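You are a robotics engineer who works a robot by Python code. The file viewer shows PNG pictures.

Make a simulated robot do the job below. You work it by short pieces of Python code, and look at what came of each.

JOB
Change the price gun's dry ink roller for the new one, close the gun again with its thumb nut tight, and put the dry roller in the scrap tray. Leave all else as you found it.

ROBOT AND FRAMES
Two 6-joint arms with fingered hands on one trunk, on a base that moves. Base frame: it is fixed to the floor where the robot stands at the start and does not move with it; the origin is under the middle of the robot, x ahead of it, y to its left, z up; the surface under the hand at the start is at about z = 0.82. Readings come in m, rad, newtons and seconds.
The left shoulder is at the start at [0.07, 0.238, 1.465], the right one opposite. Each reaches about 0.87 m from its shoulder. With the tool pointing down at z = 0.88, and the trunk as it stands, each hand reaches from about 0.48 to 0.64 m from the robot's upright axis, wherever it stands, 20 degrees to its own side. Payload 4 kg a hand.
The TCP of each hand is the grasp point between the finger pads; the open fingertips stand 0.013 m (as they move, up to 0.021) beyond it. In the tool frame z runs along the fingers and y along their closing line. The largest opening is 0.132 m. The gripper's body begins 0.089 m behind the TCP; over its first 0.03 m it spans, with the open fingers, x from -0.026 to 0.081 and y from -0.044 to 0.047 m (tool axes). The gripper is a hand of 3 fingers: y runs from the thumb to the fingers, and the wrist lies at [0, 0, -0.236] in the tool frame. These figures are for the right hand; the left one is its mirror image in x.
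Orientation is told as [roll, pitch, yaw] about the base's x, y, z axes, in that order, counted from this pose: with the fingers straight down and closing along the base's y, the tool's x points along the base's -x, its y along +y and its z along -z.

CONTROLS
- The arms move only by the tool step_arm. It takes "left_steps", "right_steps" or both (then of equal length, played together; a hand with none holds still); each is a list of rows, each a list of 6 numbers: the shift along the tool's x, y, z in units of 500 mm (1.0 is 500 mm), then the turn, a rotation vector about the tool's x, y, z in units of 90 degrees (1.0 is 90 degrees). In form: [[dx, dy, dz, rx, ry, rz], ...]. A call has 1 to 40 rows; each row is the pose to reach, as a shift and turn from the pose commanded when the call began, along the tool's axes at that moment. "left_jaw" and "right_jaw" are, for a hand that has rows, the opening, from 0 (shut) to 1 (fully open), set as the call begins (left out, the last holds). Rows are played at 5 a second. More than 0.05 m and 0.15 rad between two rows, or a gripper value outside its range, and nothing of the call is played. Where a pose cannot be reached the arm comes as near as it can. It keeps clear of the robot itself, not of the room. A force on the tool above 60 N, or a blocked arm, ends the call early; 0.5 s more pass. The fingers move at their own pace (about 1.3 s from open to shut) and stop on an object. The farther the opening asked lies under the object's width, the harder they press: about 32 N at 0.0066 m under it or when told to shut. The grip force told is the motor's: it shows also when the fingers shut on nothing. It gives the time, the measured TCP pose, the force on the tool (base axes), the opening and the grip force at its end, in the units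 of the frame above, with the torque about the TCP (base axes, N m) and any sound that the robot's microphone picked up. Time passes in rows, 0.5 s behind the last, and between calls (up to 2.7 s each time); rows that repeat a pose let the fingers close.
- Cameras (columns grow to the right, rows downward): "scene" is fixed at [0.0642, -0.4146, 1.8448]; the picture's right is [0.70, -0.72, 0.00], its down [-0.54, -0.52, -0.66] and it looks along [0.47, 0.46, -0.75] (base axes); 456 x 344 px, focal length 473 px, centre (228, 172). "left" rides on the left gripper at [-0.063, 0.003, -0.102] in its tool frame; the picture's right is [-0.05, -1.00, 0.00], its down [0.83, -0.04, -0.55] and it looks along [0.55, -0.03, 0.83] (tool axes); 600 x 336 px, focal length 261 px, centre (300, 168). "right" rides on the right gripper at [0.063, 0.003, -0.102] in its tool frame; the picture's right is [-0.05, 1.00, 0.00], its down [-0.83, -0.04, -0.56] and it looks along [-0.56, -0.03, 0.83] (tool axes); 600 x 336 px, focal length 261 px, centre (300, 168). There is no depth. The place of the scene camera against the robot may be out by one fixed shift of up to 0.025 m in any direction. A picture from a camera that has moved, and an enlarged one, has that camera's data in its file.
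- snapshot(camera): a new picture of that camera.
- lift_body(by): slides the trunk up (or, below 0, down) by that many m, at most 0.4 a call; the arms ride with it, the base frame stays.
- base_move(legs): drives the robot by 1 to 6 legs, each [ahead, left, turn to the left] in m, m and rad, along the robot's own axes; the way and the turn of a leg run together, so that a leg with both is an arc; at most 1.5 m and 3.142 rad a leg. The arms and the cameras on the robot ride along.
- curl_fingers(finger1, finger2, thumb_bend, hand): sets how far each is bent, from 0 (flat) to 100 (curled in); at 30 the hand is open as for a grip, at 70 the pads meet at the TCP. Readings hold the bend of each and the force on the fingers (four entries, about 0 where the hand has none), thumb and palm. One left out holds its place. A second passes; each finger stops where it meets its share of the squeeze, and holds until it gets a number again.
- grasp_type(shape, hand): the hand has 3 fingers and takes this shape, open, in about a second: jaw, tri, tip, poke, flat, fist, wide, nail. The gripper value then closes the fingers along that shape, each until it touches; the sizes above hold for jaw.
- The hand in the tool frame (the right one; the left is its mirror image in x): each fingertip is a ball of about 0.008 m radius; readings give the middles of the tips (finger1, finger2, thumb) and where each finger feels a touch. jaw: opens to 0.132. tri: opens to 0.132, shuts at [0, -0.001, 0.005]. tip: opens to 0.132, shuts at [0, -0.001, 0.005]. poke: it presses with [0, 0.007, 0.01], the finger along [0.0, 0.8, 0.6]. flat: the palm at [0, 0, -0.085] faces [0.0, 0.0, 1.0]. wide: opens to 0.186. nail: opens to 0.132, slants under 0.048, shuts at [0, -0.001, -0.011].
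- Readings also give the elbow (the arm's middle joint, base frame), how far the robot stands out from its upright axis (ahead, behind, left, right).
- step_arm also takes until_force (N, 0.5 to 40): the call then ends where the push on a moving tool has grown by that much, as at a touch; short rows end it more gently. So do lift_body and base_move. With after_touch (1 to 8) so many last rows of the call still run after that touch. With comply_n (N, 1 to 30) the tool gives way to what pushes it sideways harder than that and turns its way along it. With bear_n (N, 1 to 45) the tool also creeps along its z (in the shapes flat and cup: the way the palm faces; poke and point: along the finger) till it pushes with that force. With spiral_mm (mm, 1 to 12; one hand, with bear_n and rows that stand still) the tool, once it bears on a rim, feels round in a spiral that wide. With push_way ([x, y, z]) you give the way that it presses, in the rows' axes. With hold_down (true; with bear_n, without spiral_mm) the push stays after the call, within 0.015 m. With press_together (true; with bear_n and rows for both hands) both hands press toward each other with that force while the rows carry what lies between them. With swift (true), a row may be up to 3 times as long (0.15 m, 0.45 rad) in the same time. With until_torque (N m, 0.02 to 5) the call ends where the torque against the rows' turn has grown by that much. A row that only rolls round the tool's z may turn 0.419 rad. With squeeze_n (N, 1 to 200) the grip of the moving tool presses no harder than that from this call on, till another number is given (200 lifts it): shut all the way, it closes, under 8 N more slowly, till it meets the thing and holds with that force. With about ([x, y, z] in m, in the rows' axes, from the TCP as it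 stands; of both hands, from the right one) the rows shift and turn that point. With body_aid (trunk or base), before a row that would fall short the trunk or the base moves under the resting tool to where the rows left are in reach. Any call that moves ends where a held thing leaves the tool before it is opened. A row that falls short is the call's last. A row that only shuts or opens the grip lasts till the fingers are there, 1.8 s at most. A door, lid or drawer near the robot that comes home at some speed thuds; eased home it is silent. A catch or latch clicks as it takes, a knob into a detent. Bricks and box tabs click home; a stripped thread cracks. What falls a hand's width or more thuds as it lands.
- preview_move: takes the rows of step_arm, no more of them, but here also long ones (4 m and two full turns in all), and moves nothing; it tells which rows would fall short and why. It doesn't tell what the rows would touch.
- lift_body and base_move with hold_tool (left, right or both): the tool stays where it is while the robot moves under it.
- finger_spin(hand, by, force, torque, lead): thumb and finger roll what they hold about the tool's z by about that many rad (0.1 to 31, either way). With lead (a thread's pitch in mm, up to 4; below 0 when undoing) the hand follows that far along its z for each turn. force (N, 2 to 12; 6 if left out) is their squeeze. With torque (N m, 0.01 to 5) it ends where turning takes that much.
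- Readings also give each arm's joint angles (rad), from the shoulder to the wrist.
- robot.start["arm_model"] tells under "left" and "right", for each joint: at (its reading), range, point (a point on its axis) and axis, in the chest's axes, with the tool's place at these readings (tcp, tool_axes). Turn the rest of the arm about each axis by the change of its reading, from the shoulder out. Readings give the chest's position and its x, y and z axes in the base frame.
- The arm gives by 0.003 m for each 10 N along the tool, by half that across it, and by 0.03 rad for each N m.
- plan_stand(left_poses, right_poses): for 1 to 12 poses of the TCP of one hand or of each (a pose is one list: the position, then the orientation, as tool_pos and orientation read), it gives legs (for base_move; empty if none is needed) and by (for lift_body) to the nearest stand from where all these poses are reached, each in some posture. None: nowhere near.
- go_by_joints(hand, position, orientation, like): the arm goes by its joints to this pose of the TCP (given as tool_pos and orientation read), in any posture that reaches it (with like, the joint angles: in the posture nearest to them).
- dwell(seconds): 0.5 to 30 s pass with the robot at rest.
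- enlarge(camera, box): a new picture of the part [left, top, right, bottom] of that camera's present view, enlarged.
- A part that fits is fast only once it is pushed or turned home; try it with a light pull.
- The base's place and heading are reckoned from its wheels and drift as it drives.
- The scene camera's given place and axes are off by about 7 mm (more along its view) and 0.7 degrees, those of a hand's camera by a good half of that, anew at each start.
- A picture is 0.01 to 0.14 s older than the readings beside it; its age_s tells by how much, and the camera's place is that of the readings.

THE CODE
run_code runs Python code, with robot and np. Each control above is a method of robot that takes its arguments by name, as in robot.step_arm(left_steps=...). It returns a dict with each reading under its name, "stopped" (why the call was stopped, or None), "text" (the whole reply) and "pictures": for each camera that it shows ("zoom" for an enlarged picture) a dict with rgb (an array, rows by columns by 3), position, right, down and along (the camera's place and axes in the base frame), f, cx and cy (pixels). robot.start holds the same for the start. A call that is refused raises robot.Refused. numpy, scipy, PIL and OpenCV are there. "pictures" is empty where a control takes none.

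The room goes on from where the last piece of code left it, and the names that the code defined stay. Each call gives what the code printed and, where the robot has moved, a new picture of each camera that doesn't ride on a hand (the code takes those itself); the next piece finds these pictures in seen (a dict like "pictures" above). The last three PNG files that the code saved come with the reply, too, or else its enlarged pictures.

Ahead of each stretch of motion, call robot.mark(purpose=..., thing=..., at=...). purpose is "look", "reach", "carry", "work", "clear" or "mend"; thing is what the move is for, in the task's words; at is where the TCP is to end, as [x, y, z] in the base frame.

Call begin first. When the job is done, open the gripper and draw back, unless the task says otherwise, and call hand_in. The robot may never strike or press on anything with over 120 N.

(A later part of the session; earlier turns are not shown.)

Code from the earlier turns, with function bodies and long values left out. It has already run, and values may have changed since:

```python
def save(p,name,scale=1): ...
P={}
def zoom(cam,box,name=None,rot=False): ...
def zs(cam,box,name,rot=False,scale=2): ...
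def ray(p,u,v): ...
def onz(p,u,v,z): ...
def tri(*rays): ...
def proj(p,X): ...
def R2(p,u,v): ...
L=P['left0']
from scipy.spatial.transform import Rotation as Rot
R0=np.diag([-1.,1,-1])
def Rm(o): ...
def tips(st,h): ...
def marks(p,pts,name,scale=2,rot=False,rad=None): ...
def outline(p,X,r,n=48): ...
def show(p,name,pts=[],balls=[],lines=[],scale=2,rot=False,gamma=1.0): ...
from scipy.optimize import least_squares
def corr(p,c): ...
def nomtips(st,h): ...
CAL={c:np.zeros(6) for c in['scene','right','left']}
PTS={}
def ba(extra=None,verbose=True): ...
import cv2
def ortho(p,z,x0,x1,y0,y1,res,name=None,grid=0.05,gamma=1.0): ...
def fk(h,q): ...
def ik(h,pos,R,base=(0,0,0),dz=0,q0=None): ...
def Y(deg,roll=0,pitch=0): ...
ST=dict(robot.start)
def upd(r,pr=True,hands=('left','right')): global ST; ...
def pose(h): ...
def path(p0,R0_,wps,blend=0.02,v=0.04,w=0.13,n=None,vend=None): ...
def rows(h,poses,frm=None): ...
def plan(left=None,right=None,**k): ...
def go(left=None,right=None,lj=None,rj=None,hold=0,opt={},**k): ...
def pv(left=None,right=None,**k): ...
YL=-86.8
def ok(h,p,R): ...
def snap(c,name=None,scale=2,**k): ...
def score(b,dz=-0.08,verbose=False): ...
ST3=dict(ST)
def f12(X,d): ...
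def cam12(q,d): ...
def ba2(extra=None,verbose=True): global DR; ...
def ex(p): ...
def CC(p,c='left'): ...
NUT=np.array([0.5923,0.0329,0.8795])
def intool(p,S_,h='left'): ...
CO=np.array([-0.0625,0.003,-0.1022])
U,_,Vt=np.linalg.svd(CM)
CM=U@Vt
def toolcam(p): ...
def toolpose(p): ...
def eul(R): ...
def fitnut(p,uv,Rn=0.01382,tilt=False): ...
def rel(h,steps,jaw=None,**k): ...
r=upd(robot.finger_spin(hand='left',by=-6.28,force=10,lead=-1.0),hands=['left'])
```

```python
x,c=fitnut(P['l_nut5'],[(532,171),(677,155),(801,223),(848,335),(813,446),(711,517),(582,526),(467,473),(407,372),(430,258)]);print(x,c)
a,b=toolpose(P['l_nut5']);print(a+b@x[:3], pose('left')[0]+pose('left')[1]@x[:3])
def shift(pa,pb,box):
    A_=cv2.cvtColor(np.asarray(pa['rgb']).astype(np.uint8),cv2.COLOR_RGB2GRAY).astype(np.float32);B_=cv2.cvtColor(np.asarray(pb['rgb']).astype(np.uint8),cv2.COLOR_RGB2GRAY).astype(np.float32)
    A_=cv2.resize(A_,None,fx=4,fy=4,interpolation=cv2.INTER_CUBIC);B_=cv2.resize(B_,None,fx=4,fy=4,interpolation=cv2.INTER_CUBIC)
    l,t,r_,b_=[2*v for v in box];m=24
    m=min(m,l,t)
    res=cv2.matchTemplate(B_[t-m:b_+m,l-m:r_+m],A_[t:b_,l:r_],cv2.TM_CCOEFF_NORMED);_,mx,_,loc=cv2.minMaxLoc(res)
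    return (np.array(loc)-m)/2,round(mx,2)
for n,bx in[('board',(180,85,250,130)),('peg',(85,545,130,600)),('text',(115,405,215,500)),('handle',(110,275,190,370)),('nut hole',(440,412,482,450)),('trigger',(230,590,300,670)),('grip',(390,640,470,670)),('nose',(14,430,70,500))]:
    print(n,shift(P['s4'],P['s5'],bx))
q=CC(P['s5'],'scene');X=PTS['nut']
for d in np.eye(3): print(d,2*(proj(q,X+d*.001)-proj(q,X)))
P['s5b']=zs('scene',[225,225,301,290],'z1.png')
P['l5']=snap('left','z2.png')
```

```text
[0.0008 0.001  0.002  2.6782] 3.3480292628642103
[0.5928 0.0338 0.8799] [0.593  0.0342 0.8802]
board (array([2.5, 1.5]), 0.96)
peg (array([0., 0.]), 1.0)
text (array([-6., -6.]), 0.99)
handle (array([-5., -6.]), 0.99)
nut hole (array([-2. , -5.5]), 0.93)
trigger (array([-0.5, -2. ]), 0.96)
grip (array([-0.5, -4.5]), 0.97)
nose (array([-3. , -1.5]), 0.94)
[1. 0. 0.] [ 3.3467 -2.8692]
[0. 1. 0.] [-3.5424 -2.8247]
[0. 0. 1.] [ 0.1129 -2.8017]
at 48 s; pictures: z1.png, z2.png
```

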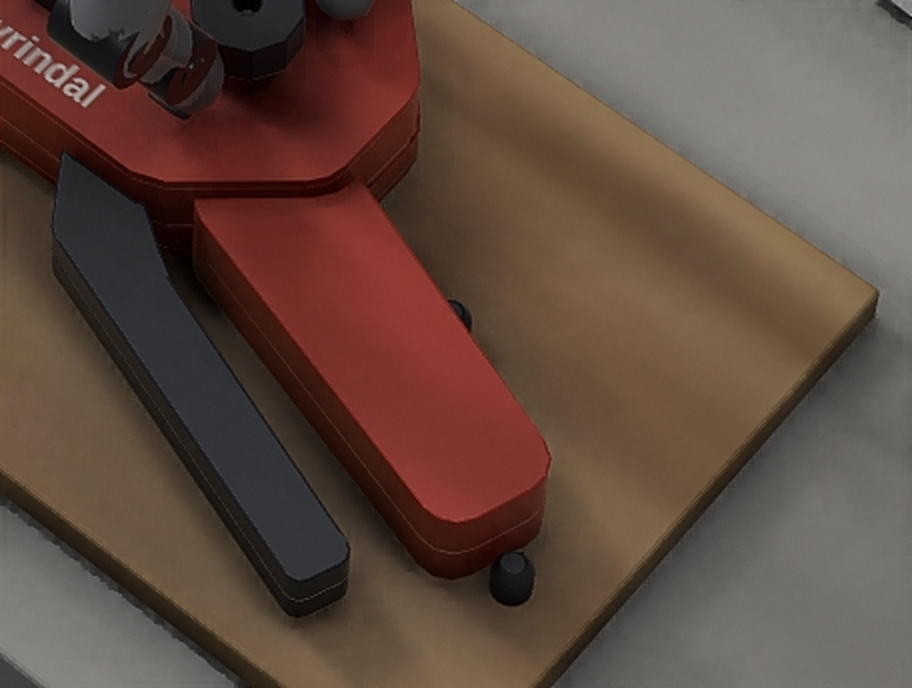

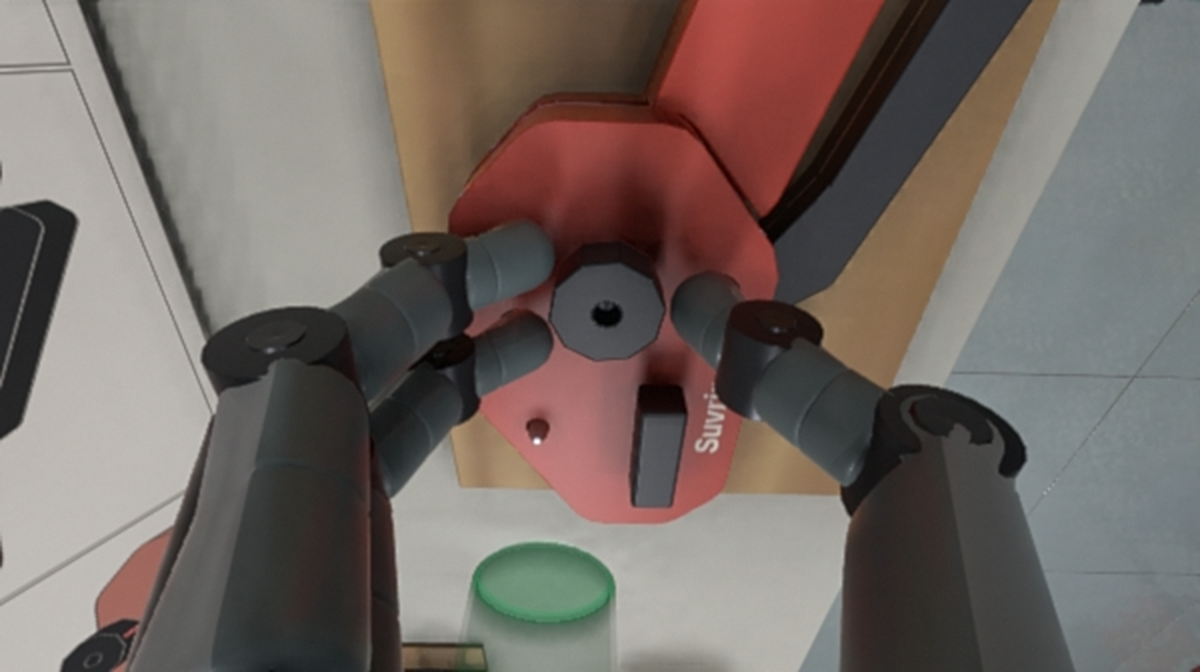

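```python
def twist_rows(ang,dz=0,wait=2,shift=(0,0,0),step=0.41):
    n=int(np.ceil(abs(ang)/step+1));w=np.ones(n);w[0]=w[-1]=.5
    t=np.cumsum(w)/w.sum();s=np.array(shift,float)
    return [tuple(s)+(0,0,0)]*wait+[(s[0],s[1],s[2]+dz*u,0,0,ang*u) for u in t]
def pvrel(h,steps):
    print(robot.preview_move(**{h+'_steps':[[float(s[0]/.5),float(s[1]/.5),float(s[2]/.5)]+[float(x/(np.pi/2)) for x in (s[3:] if len(s)>3 else (0,0,0))] for s in steps]})['text'])
pvrel('left',twist_rows(-2.75));pvrel('left',twist_rows(2.75));print(ST['left_joint angles'])
robot.mark(purpose='work',thing='thumb nut',at=[0.593,0.034,0.883])
r=rel('left',twist_rows(-2.75,dz=-0.00044,wait=3,shift=(0.0006,0.0007,0)),jaw=0,squeeze_n=10);print(r['left_joint angles'],r['left_fingertips'])
P['l_nut6']=zoom('left',[220,110,380,200]);show(CC(P['l_nut6']),'z1.png',gamma=.7)
P['s6']=zoom('scene',[205,190,281,247]);show(CC(P['s6'],'scene'),'z2.png',gamma=.7)
```

```text
every row is in reach
left fingertips at the last pose, as now bent (base frame): [[0.577, 0.053, 0.878], [0.568, 0.03, 0.877], [0.614, 0.026, 0.878]]
every row is in reach
left fingertips at the last pose, as now bent (base frame): [[0.568, 0.036, 0.877], [0.578, 0.014, 0.877], [0.613, 0.044, 0.878]]
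[0.496, 0.34, 0.0, 1.108, 0.293, -1.621, 0.012]
t 51.7 stopped: None
  left [0.5924, 0.0344, 0.8824] [-0.1 -0.3 70. ] F [2.3, 2.0, 0.1] T [0.0, 0.04, -0.06] w 0.02 g 10.1 ff [4.7, 4.0, 0.0, 0.0, 9.3, 0.0]
  > left joints allow a turn about the tool's z of: [5.76, -0.175]
[0.494, 0.344, 0.0, 1.108, 0.297, -1.618, 2.763] [[-0.0118, 0.0156, 0.0051], [0.0116, 0.0163, 0.0053], [0.0002, -0.0191, 0.0038]]
at 52 s; pictures: scene, z1.png, z2.png
```

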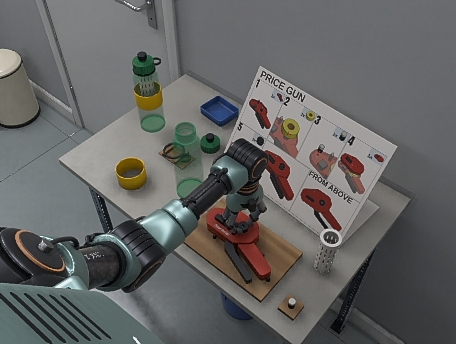

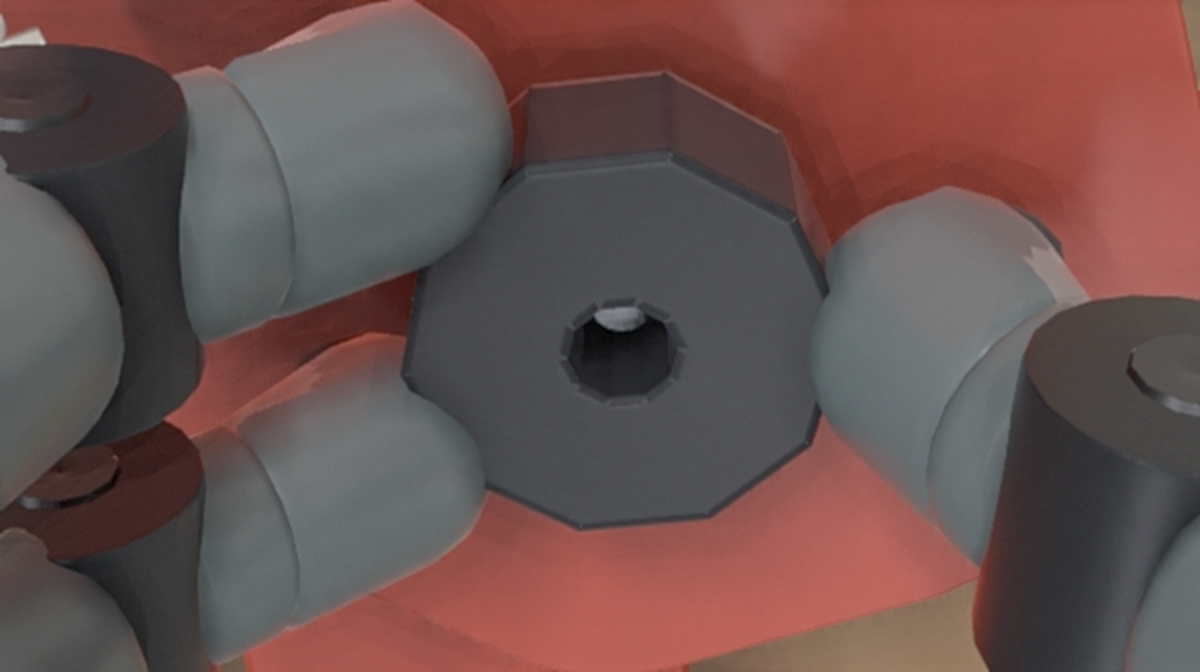

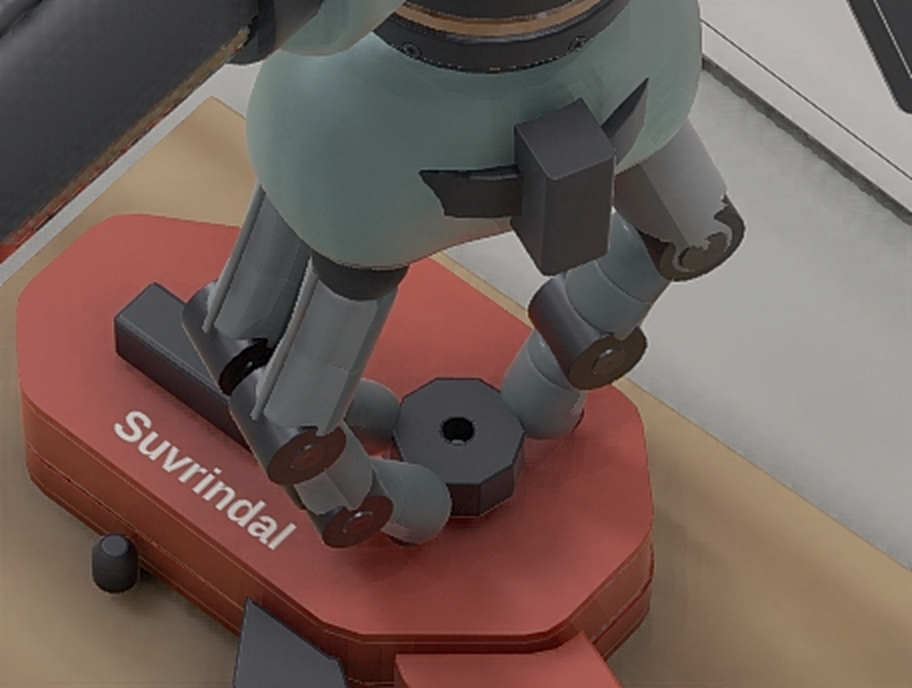

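```python
def twist_about(ang,c,dz=0,wait=2,shift=(0,0,0),step=0.41):
    out=[]
    for s in twist_rows(ang,dz,wait,shift,step):
        d=np.array(c)-Rot.from_euler('z',s[5]).as_matrix()[:2,:2]@np.array(c)
        out.append((s[0]+d[0],s[1]+d[1])+tuple(s[2:]))
    return out
CN=(0.0007,0.0013)
def scn(): return zoom('scene',[205,190,281,247])
def gunrep(p,ref=None):
    ref=ref or P['s4']
    print({n:shift(ref,p,bx) for n,bx in[('text',(115,405,175,470)),('nut hole',(440,412,482,450)),('trigger',(230,590,300,670)),('grip',(390,640,470,670))]})
gunrep(P['s5']);gunrep(P['s6'])
r=rel('left',twist_about(5.5,CN,wait=1),jaw=0.027)
P['s7']=scn();gunrep(P['s7'])
P['l_nut7']=zoom('left',[220,110,380,200]);show(CC(P['l_nut7']),'z1.png',gamma=.7)
r=rel('left',twist_about(-5.5,CN,dz=-0.00088,wait=2),jaw=0,squeeze_n=10);print(r['left_joint angles'])
P['l_nut8']=zoom('left',[220,110,380,200]);show(CC(P['l_nut8']),'z2.png',gamma=.7)
P['s8']=scn();show(CC(P['s8'],'scene'),'z3.png',gamma=.7);gunrep(P['s8'])
```

```text
{'text': (array([-6. , -6.5]), 0.99), 'nut hole': (array([-2. , -5.5]), 0.93), 'trigger': (array([-0.5, -2. ]), 0.96), 'grip': (array([-0.5, -4.5]), 0.97)}
{'text': (array([-7., -2.]), 0.99), 'nut hole': (array([-3.,  0.]), 0.89), 'trigger': (array([-4. ,  3.5]), 0.95), 'grip': (array([-4. ,  2.5]), 0.98)}
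t 55.9 stopped: None
  left [0.5926, 0.0361, 0.8818] [ -0.2  -0.1 114.7] F [0.1, 0.9, 0.4] T [0.01, 0.02, -0.01] w 0.0272 g 0.2 ff [0.0, 0.0, 0.0, 0.1, 0.1, 0.0]
  > left joints allow a turn about the tool's z of: [0.175, -5.76]
{'text': (array([-6., -2.]), 0.98), 'nut hole': (array([-12.,  12.]), 0.25), 'trigger': (array([-3.,  4.]), 0.92), 'grip': (array([-3.5,  4. ]), 0.96)}
t 60.0 stopped: None
  left [0.5933, 0.0333, 0.883] [ 0.  -0.3 70.2] F [1.6, 0.4, 1.4] T [0.01, 0.02, -0.05] w 0.0196 g 10.2 ff [4.6, 4.5, 0.0, 0.0, 9.3, 0.0]
  > left joints allow a turn about the tool's z of: [5.76, -0.175]
[0.501, 0.34, 0.0, 1.1, 0.291, -1.621, 2.766]
{'text': (array([-5.5,  0. ]), 0.99), 'nut hole': (array([-1. , -2.5]), 0.84), 'trigger': (array([-1.5,  4.5]), 0.94), 'grip': (array([-1.5,  2.5]), 0.98)}
at 60 s; pictures: scene, z1.png, z2.png, z3.png
```

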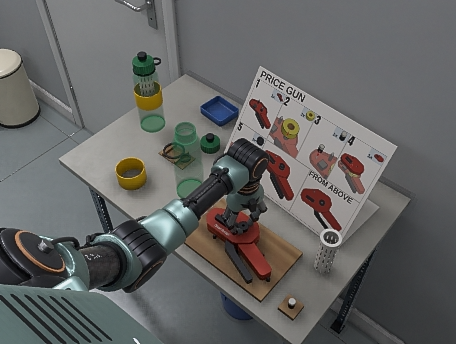

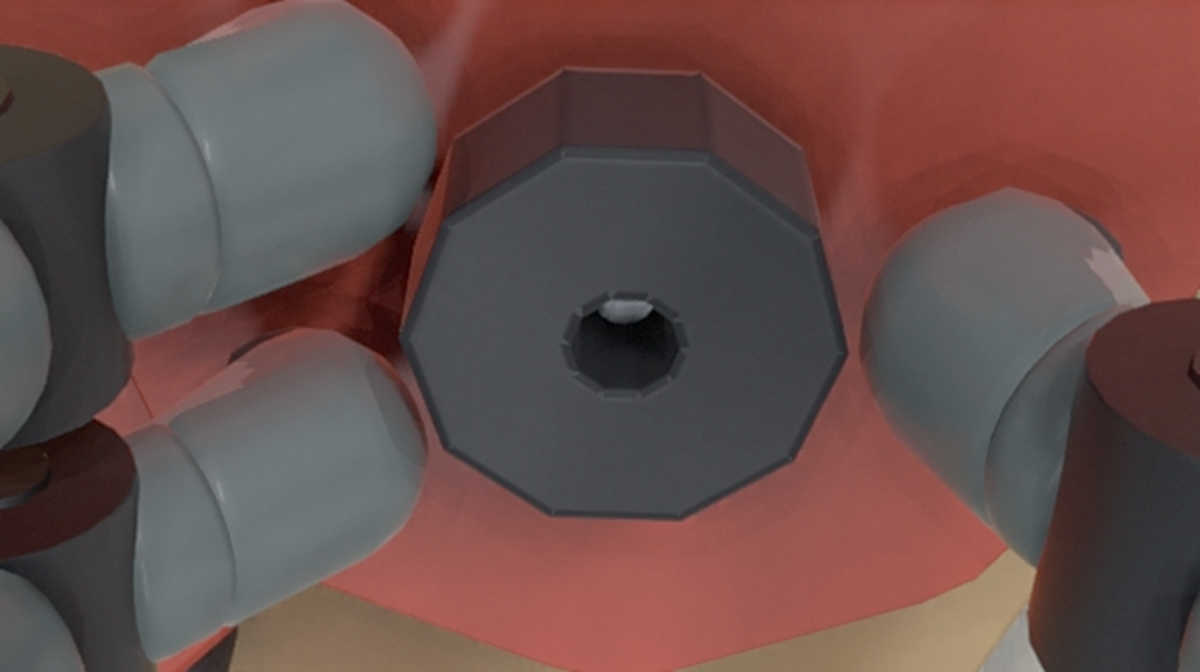

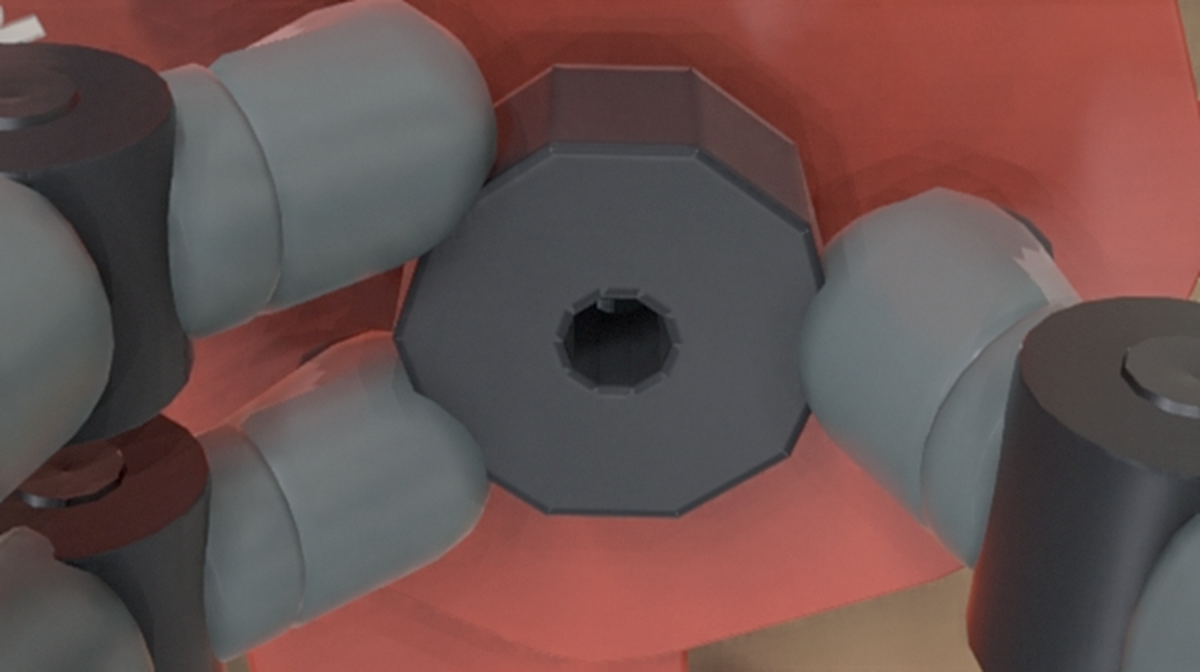

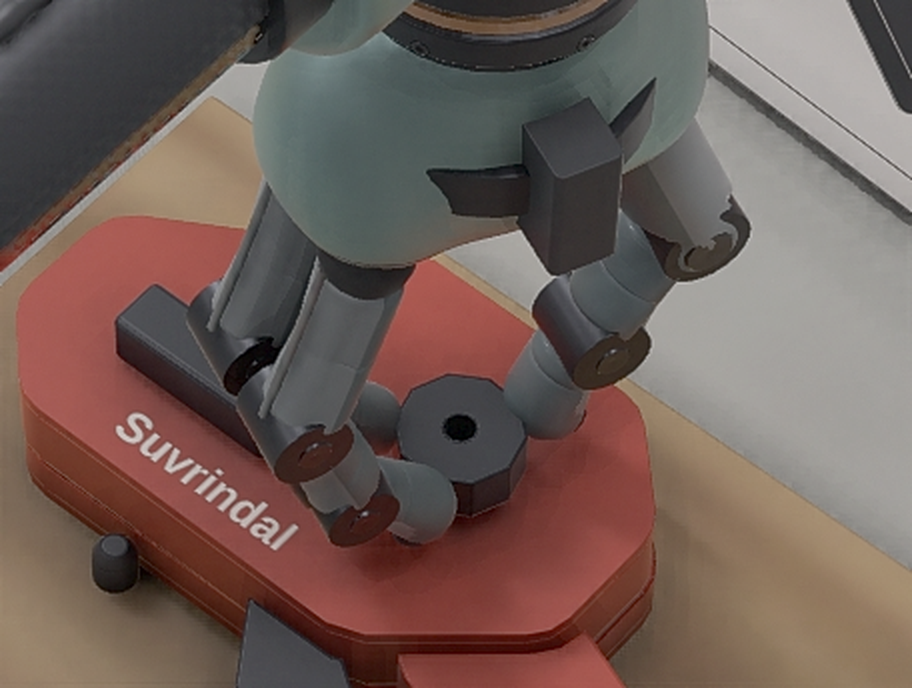

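```python
def holec(p,guess,w=22):
    a=np.asarray(p['rgb']).astype(float).mean(2);a=cv2.resize(a,None,fx=2,fy=2,interpolation=cv2.INTER_CUBIC)
    u,v=[int(g) for g in guess];s=a[v-w:v+w,u-w:u+w];th=np.median(s)*.6
    m=np.clip(th-s,0,None)>0;ys,xs=np.nonzero(m)
    return np.array([xs.mean()+u-w,ys.mean()+v-w])
def rise(p):
    g=shift(P['s4'],p,(390,640,470,670))[0];h=holec(p,(460,420))
    d=h-np.array([460.5,430.5])-g
    return -d[1]/2.8,h,g
print(rise(P['s6']),rise(P['s8']))
TURN=(6.28+2.75+5.5)/(2*np.pi);last=rise(P['s8'])[0]
def undo_stroke():
    global TURN
    r=rel('left',twist_about(5.5,CN,wait=1),jaw=0.027)
    pa=zoom('left',[220,110,380,200])
    r=rel('left',twist_about(-5.5,CN,dz=-0.00088,wait=2),jaw=0,squeeze_n=10);TURN+=5.5/2/np.pi
    pb=zoom('left',[220,110,380,200]);ps=scn()
    return r,pa,pb,ps
for i in range(3):
    r,pa,pb,ps=undo_stroke();z=rise(ps);print('TURN',TURN,z, holec(pa,(620,345),70),holec(pb,(620,345),70))
    if z[0]<last+0.3 or np.linalg.norm(r['left_ft_force'])>6 or r['stopped']: break
    last=z[0]
show(CC(pa),'z1.png',gamma=.7);show(CC(pb),'z2.png',gamma=.7);show(CC(ps,'scene'),'z3.png',gamma=.7)
```

```text
(np.float64(1.4414182939362825), array([457.0863, 428.964 ]), array([-4. ,  2.5])) (np.float64(2.061377829820462), array([459.3429, 427.2281]), array([-1.5,  2.5]))
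t 64.2 stopped: None
  left [0.5934, 0.0364, 0.8828] [ -0.2  -0.2 114.8] F [0.2, 0.8, -0.5] T [-0.01, 0.02, -0.01] w 0.0269 g 0.1 ff [0.1, 0.1, 0.0, 0.0, 0.0, 0.1]
  > left joints allow a turn about the tool's z of: [0.175, -5.76]
t 68.4 stopped: None
  left [0.5926, 0.0344, 0.8843] [ 0.3 -0.3 70. ] F [-0.6, 0.1, 0.4] T [0.0, 0.04, -0.02] w 0.0181 g 9.9 ff [4.7, 5.8, 0.0, 0.0, 8.9, 0.0]
  > left joints allow a turn about the tool's z of: [5.76, -0.175]
TURN 3.1878735101306637 (np.float64(3.0369357045143732), array([457.9959, 426.4966]), array([-5. ,  4.5])) [620.8615 355.3185] [616.0727 358.3389]
t 72.6 stopped: None
  left [0.592, 0.0361, 0.8844] [ -0.1  -0.1 114.6] F [0.5, -0.7, 0.3] T [-0.05, -0.02, 0.01] w 0.0261 g 0.0 ff [0.0, 0.0, 0.1, 0.0, 0.1, 0.0]
  > left joints allow a turn about the tool's z of: [0.175, -5.76]
t 77.1 stopped: None
  left [0.5926, 0.035, 0.8847] [ 0.1 -0.6 69.9] F [1.8, -0.8, -0.2] T [-0.03, 0.04, 0.01] w 0.0189 g 10.4 ff [4.0, 4.9, 0.0, 0.1, 8.9, 0.0]
  > left joints allow a turn about the tool's z of: [5.76, -0.175]
TURN 4.0632256971360885 (np.float64(4.225871313672919), array([455.5509, 420.6676]), array([-4.,  2.])) [619.477  349.8076] [613.3338 348.8276]
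t 81.4 stopped: None
  left [0.5924, 0.0357, 0.885] [ -0.2  -0.2 114.7] F [0.4, -0.6, 0.0] T [-0.04, 0.0, 0.0] w 0.0261 g 0.1 ff [0.1, 0.0, 0.0, 0.1, 0.0, 0.0]
  > left joints allow a turn about the tool's z of: [0.175, -5.76]
t 85.5 stopped: None
  left [0.5924, 0.0352, 0.8863] [ 0.1 -0.5 70.1] F [0.7, -0.2, 0.1] T [0.0, 0.01, 0.0] w 0.0182 g 10.4 ff [4.0, 5.5, 0.0, 0.1, 8.6, 0.1]
  > left joints allow a turn about the tool's z of: [5.76, -0.175]
TURN 4.938577884141512 (np.float64(5.179526355996944), array([453.3636, 417.9973]), array([-6.,  2.])) [630.3915 344.5196] [608.0678 351.8095]
at 86 s; pictures: scene, z1.png, z2.png, z3.png
```

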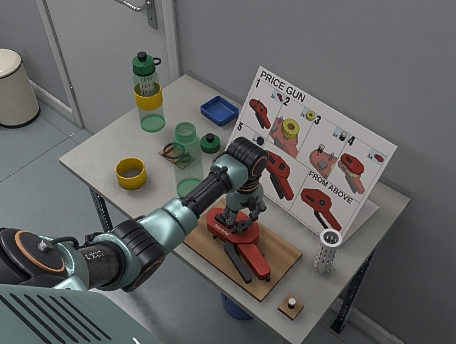

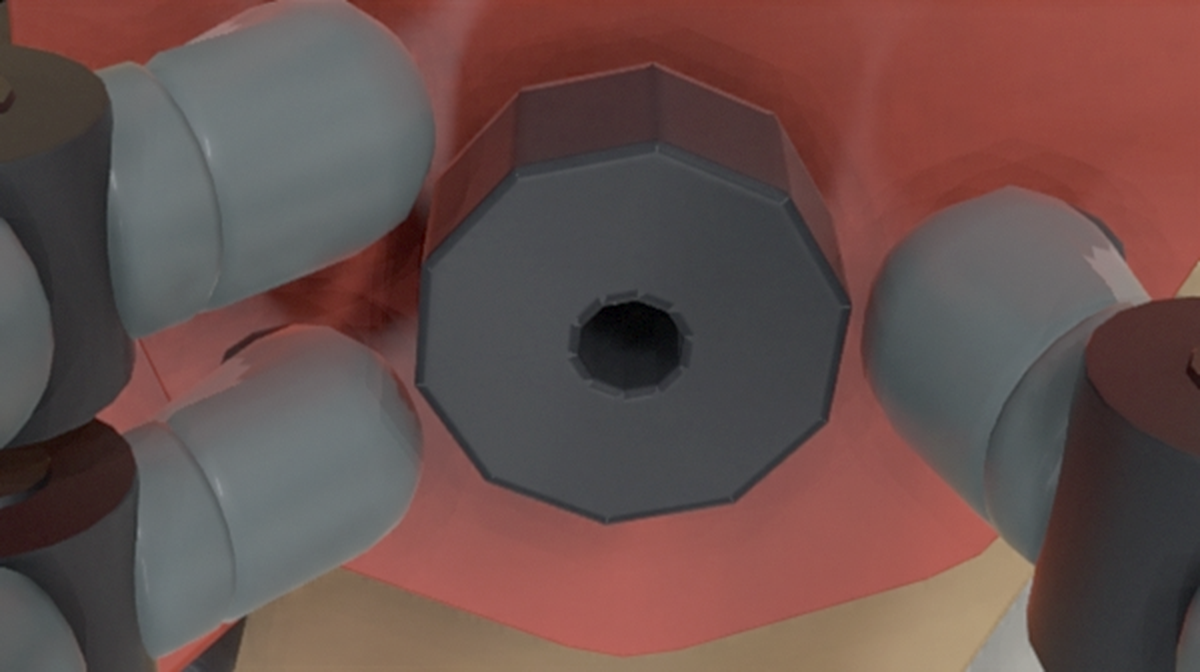

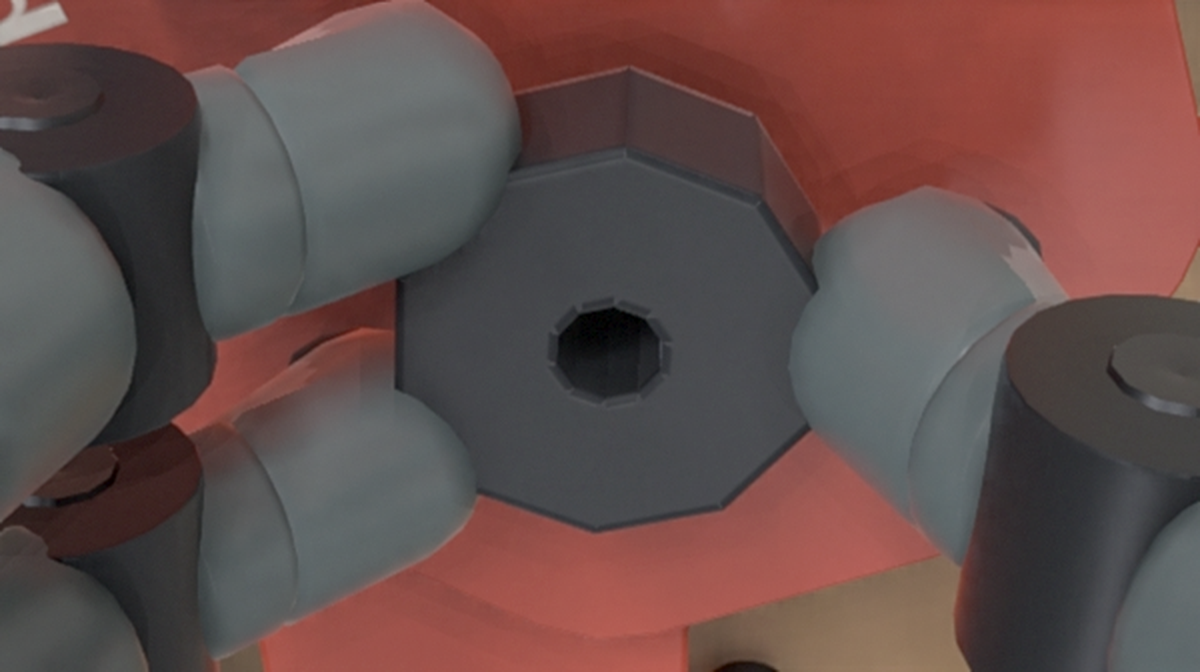

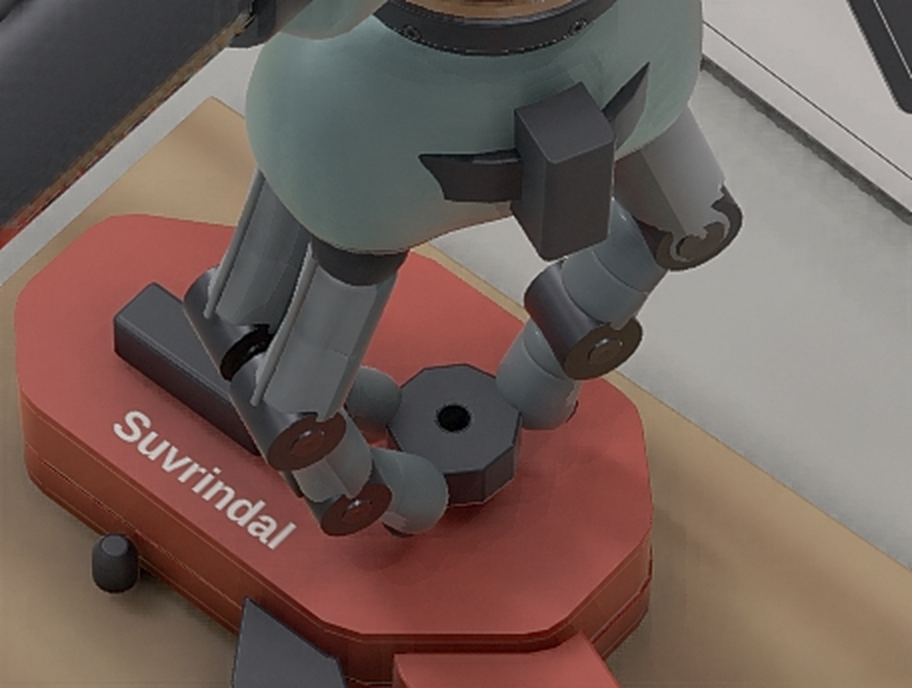

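```python
r=rel('left',[(0,0,-0.001),(0,0,-0.002),(0,0,-0.002),(0,0,-0.002)]);print(r.get('left_mean force'))
ps2=scn();print(rise(ps2));gunrep(ps2,ps);show(CC(ps2,'scene'),'z1.png',gamma=.7)
pc=zoom('left',[220,110,380,200]);show(CC(pc),'z2.png',gamma=.7)
```

```text
t 86.4 stopped: None
  left [0.5927, 0.0342, 0.8884] [ 0.  -0.6 70.1] F [-0.3, -0.1, -0.1] T [0.05, 0.0, 0.02] w 0.0182 g 10.3 ff [4.0, 5.6, 0.0, 0.0, 8.6, 0.1]
  > left joints allow a turn about the tool's z of: [5.76, -0.175]
[0.24, -0.2, -0.04]
(np.float64(6.7467320261438), array([454.9778, 413.6092]), array([-6.,  2.]))
{'text': (array([0., 0.]), 1.0), 'nut hole': (array([ 2., -4.]), 1.0), 'trigger': (array([0., 0.]), 1.0), 'grip': (array([0., 0.]), 1.0)}
at 86 s; pictures: scene, z1.png, z2.png
```

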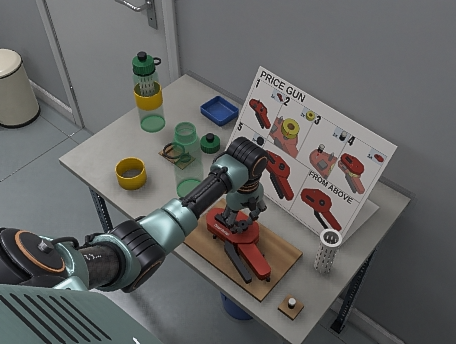

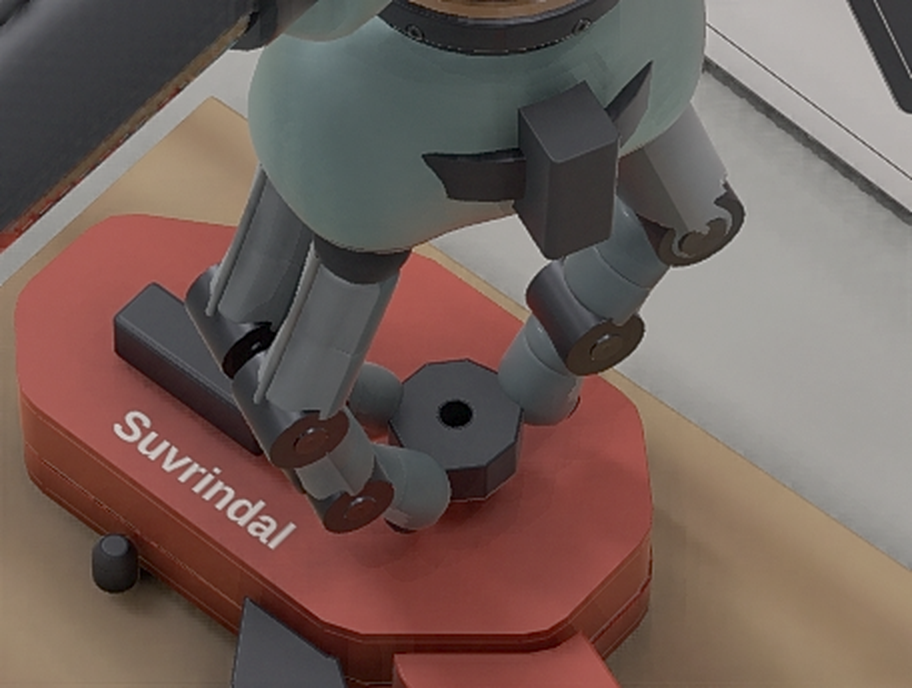

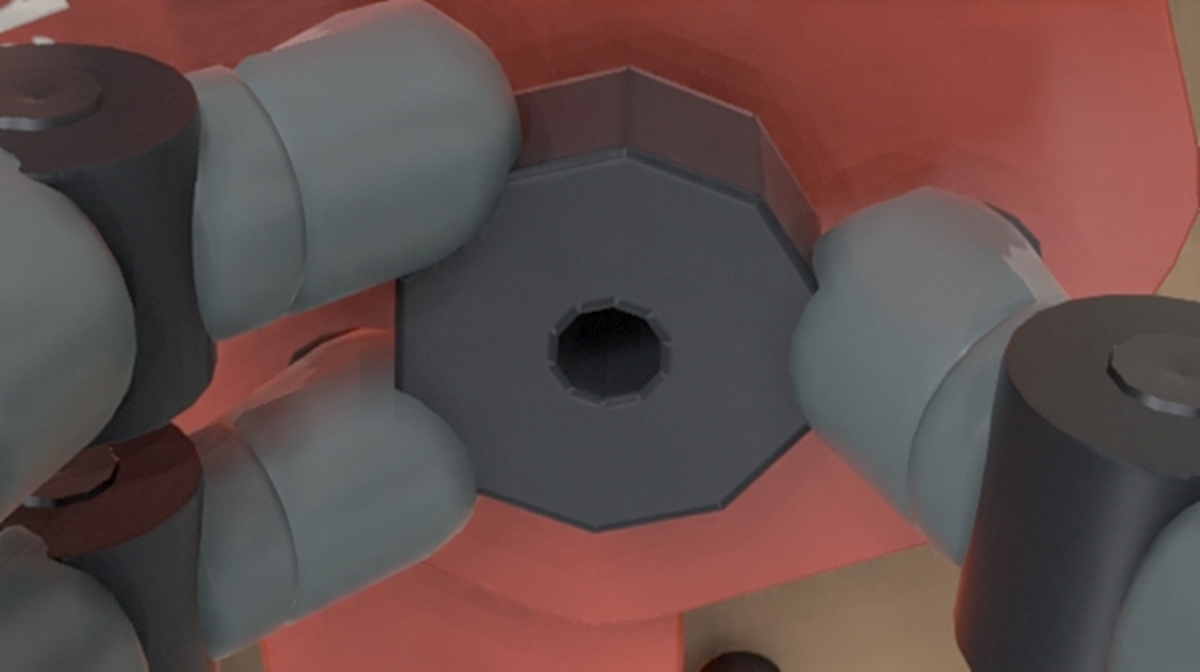

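```python
p0,R_=pose('left')
NR=np.array([0.503,0.105,0.8485])
W=[(p0+[0,0,0.022],None),((0.52,0.092,0.905),Y(10)),((NR[0],NR[1],0.885),Y(3)),(NR+[0,0,0.004],Y(3))]
pv(left=W,v=0.03,blend=0.012)
robot.mark(purpose='carry',thing='thumb nut',at=list(NR))
r=go(left=W,v=0.03,blend=0.012)
r=rel('left',[(0,0,0.002*i) for i in range(1,5)],until_force=2.0)
pa=zoom('left',[150,60,450,228]);show(CC(pa),'z1.png',gamma=.7)
P['s9']=zoom('scene',[175,195,266,263]);show(CC(P['s9'],'scene'),'z2.png',gamma=.7)
```

```text
every row is in reach
left fingertips at the last pose, as now bent (base frame): [[0.514, 0.122, 0.847], [0.49, 0.122, 0.847], [0.504, 0.088, 0.848]]
t 89.5 stopped: None
  left [0.5034, 0.1069, 0.854] [-0.1  0.2  3. ] F [0.0, -0.3, 0.2] T [-0.02, 0.0, -0.02] w 0.018 g 9.9 ff [4.2, 6.1, 0.1, 0.1, 9.0, 0.0]
  > left joints allow a turn about the tool's z of: [4.538, -1.396]
t 90.8 stopped: stopped in row 4 (left hand): the force on the tool changed by as much as was asked; the commanded pose now lies on the row's line, as far along as the tool got
  left [0.5038, 0.1056, 0.85] [-0.1  0.3  3. ] F [0.2, -0.3, 0.5] T [0.03, 0.04, -0.02] w 0.0181 g 9.8 ff [4.5, 6.3, 0.1, 0.1, 9.4, 0.0]
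  > left joints allow a turn about the tool's z of: [4.538, -1.396]
  > stopped in row 4 (left hand): the force on the tool changed by as much as was asked; the commanded pose now lies on the row's line, as far along as the tool got
at 91 s; pictures: scene, z1.png, z2.png
```

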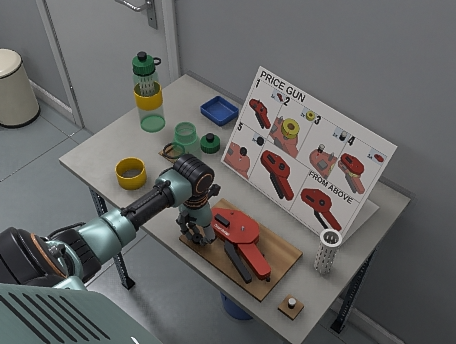

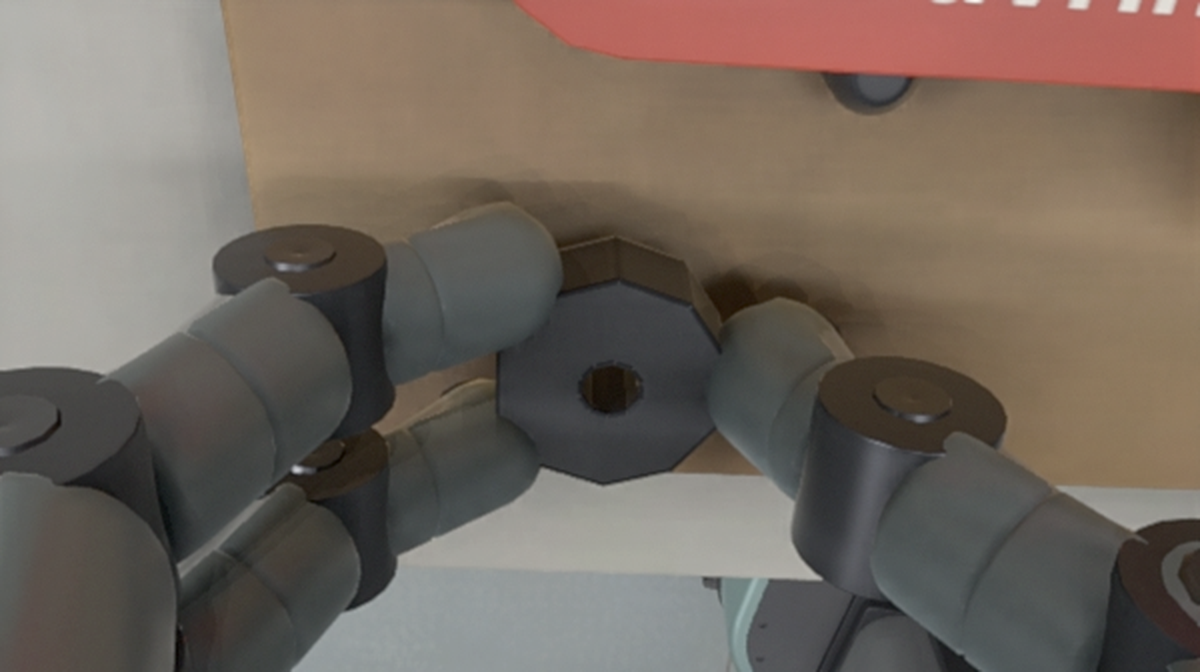

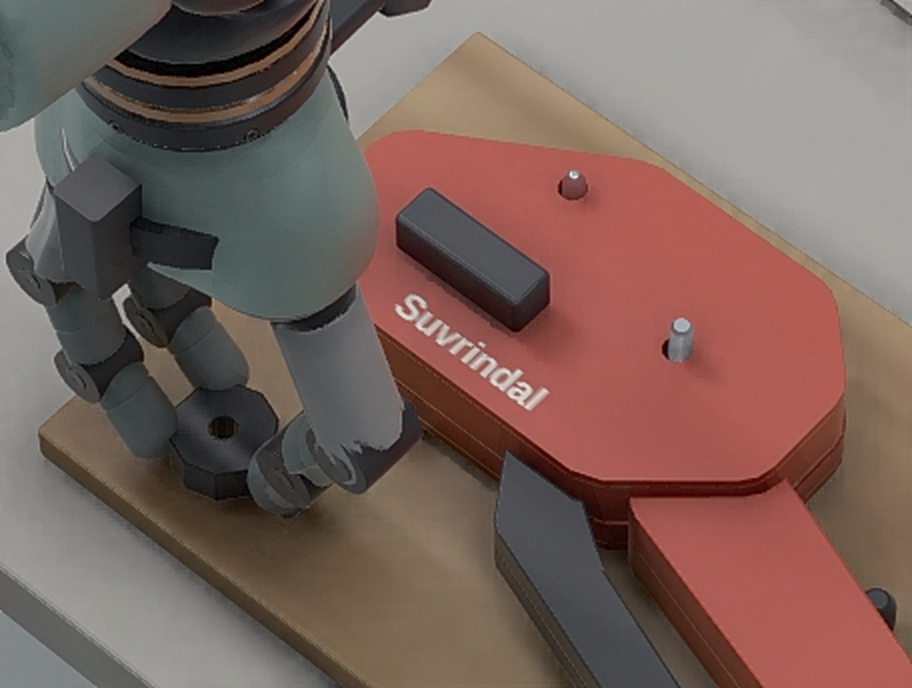

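```python
NUTREST=pose('left')
p0,R_=pose('left')
robot.mark(purpose='clear',thing='thumb nut',at=list(p0+[0,0,0.04]))
r=rel('left',[(0,0,0)],jaw=0.03)
robot.mark(purpose='reach',thing='cover',at=[0.5718,0.0855,0.879])
W=[(p0+[0,0,0.035],None),((0.525,0.098,0.908),Y(-25)),((0.5718,0.0855,0.908),Y(YL))]
r=go(left=W,v=0.035,blend=0.015)
P['l10']=zoom('left',[200,50,410,250]);show(CC(P['l10']),'z1.png',gamma=.7,pts=[PTS[k] for k in PTS if k[0] in 'hp']);ST10=dict(ST)
P['l10a']=zoom('left',[235,50,335,106]);show(CC(P['l10a']),'z2.png',gamma=.7)
P['l10b']=zoom('left',[220,115,340,182]);show(CC(P['l10b']),'z3.png',gamma=.7)
```

```text
t 91.9 stopped: None
  left [0.5036, 0.1058, 0.8501] [-0.1  0.2  3. ] F [0.9, 0.2, 0.3] T [-0.02, -0.01, 0.02] w 0.0284 g 0.1 ff [0.1, 0.1, 0.0, 0.1, 0.0, 0.0]
  > left joints allow a turn about the tool's z of: [4.538, -1.396]
t 95.2 stopped: None
  left [0.5709, 0.084, 0.9074] [ -0.1   0.  -87.1] F [0.3, -0.5, -0.2] T [0.0, 0.04, -0.02] w 0.0287 g 0.1 ff [0.1, 0.0, 0.0, 0.0, 0.1, 0.0]
  > left joints allow a turn about the tool's z of: [2.967, -2.967]
at 95 s; pictures: scene, z1.png, z2.png, z3.png
```

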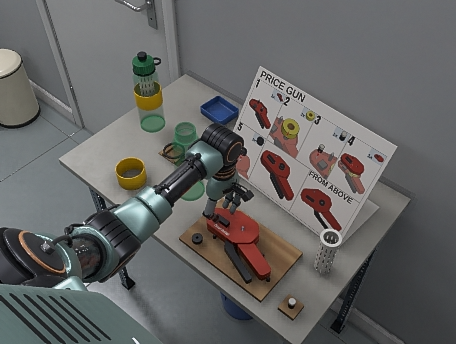

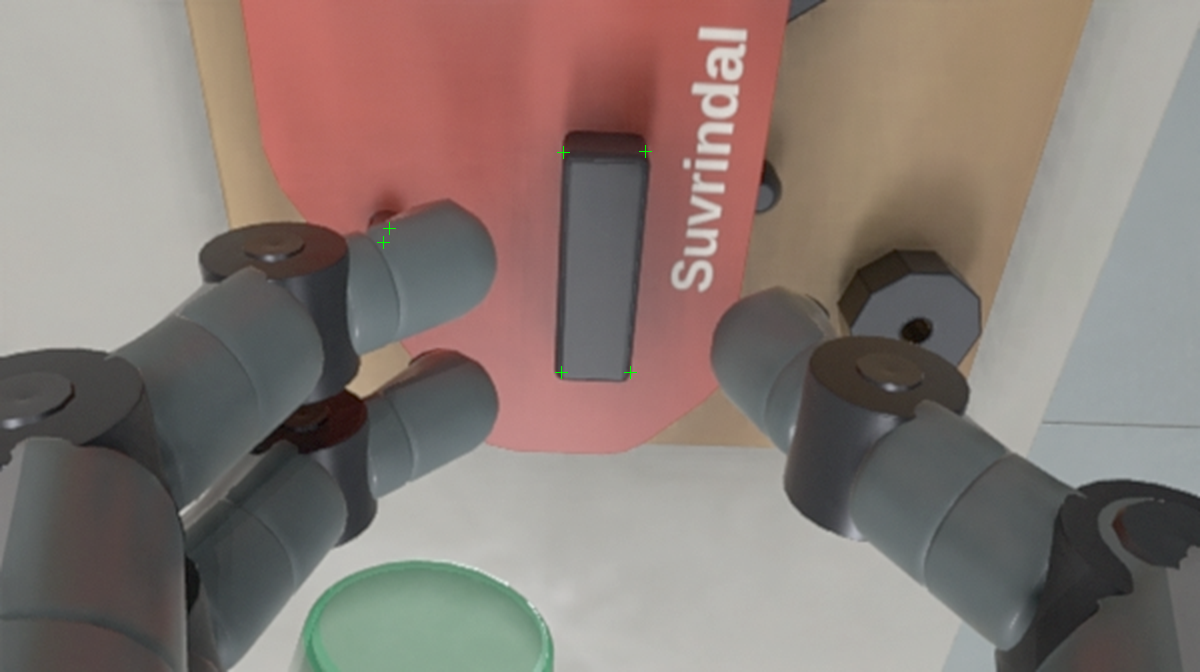

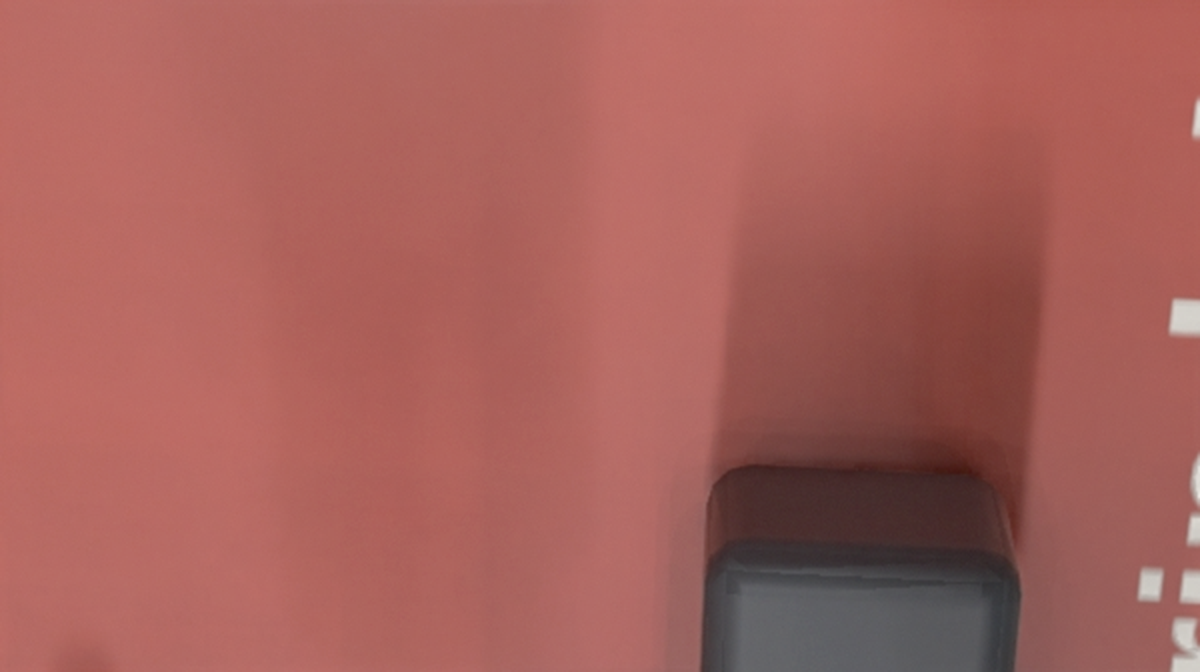

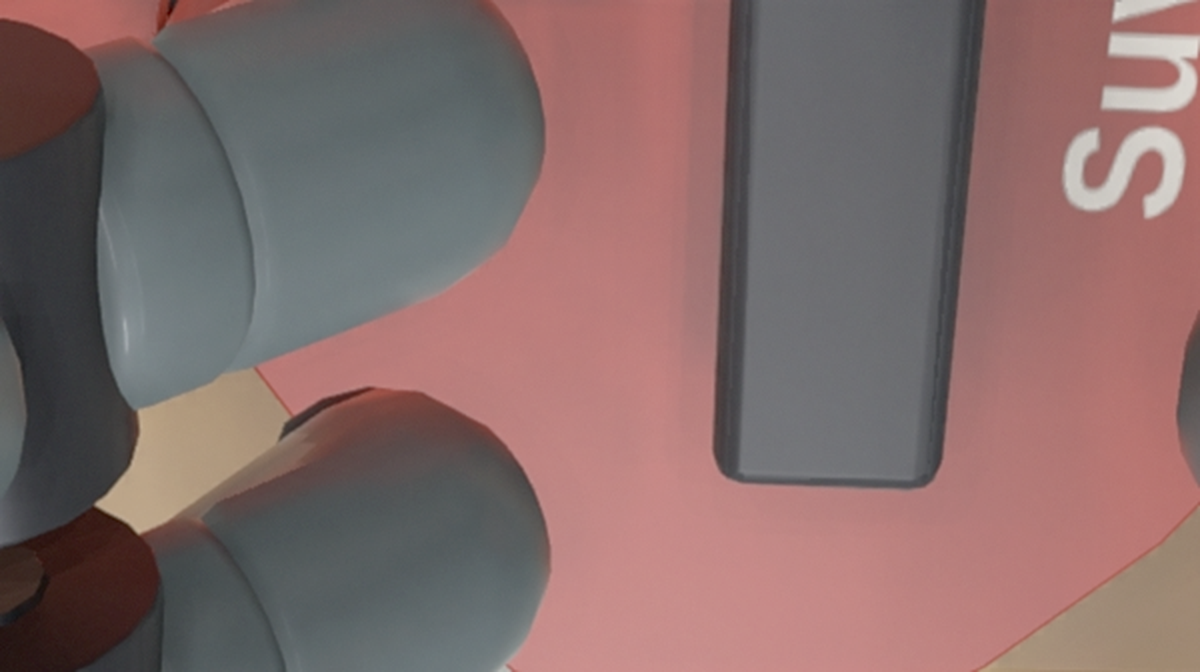

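```python
def tz(p,u,v,z): return onz(toolcam(p),u/2,v/2,z)
z=0.9074-0.8755
H=np.array([tz(P['l10'],u,v,z) for u,v in[(562,158),(650,161),(632,380),(555,379)]]);print(H,H.mean(0))
d=(H[2]+H[3]-H[0]-H[1]);print('angle',np.degrees(np.arctan2(d[1],d[0])),'width',np.linalg.norm(H[0]-H[1]),np.linalg.norm(H[2]-H[3]))
p0,R_=pose('left');print(p0+R_@H.mean(0))
P['l10c']=zoom('left',[215,0,315,56]);show(CC(P['l10c']),'z1.png',gamma=.7)
snap('left','z2.png');
```

```text
[[-0.0175  0.0067  0.0319]
 [-0.0177 -0.007   0.0319]
 [ 0.0229 -0.0073  0.0319]
 [ 0.0233  0.0066  0.0319]] [ 0.0027 -0.0002  0.0319]
angle -0.28699695855672686 width 0.013683543788477167 0.013948965031061309
[0.5705 0.0867 0.8755]
at 95 s; pictures: z1.png, z2.png
```

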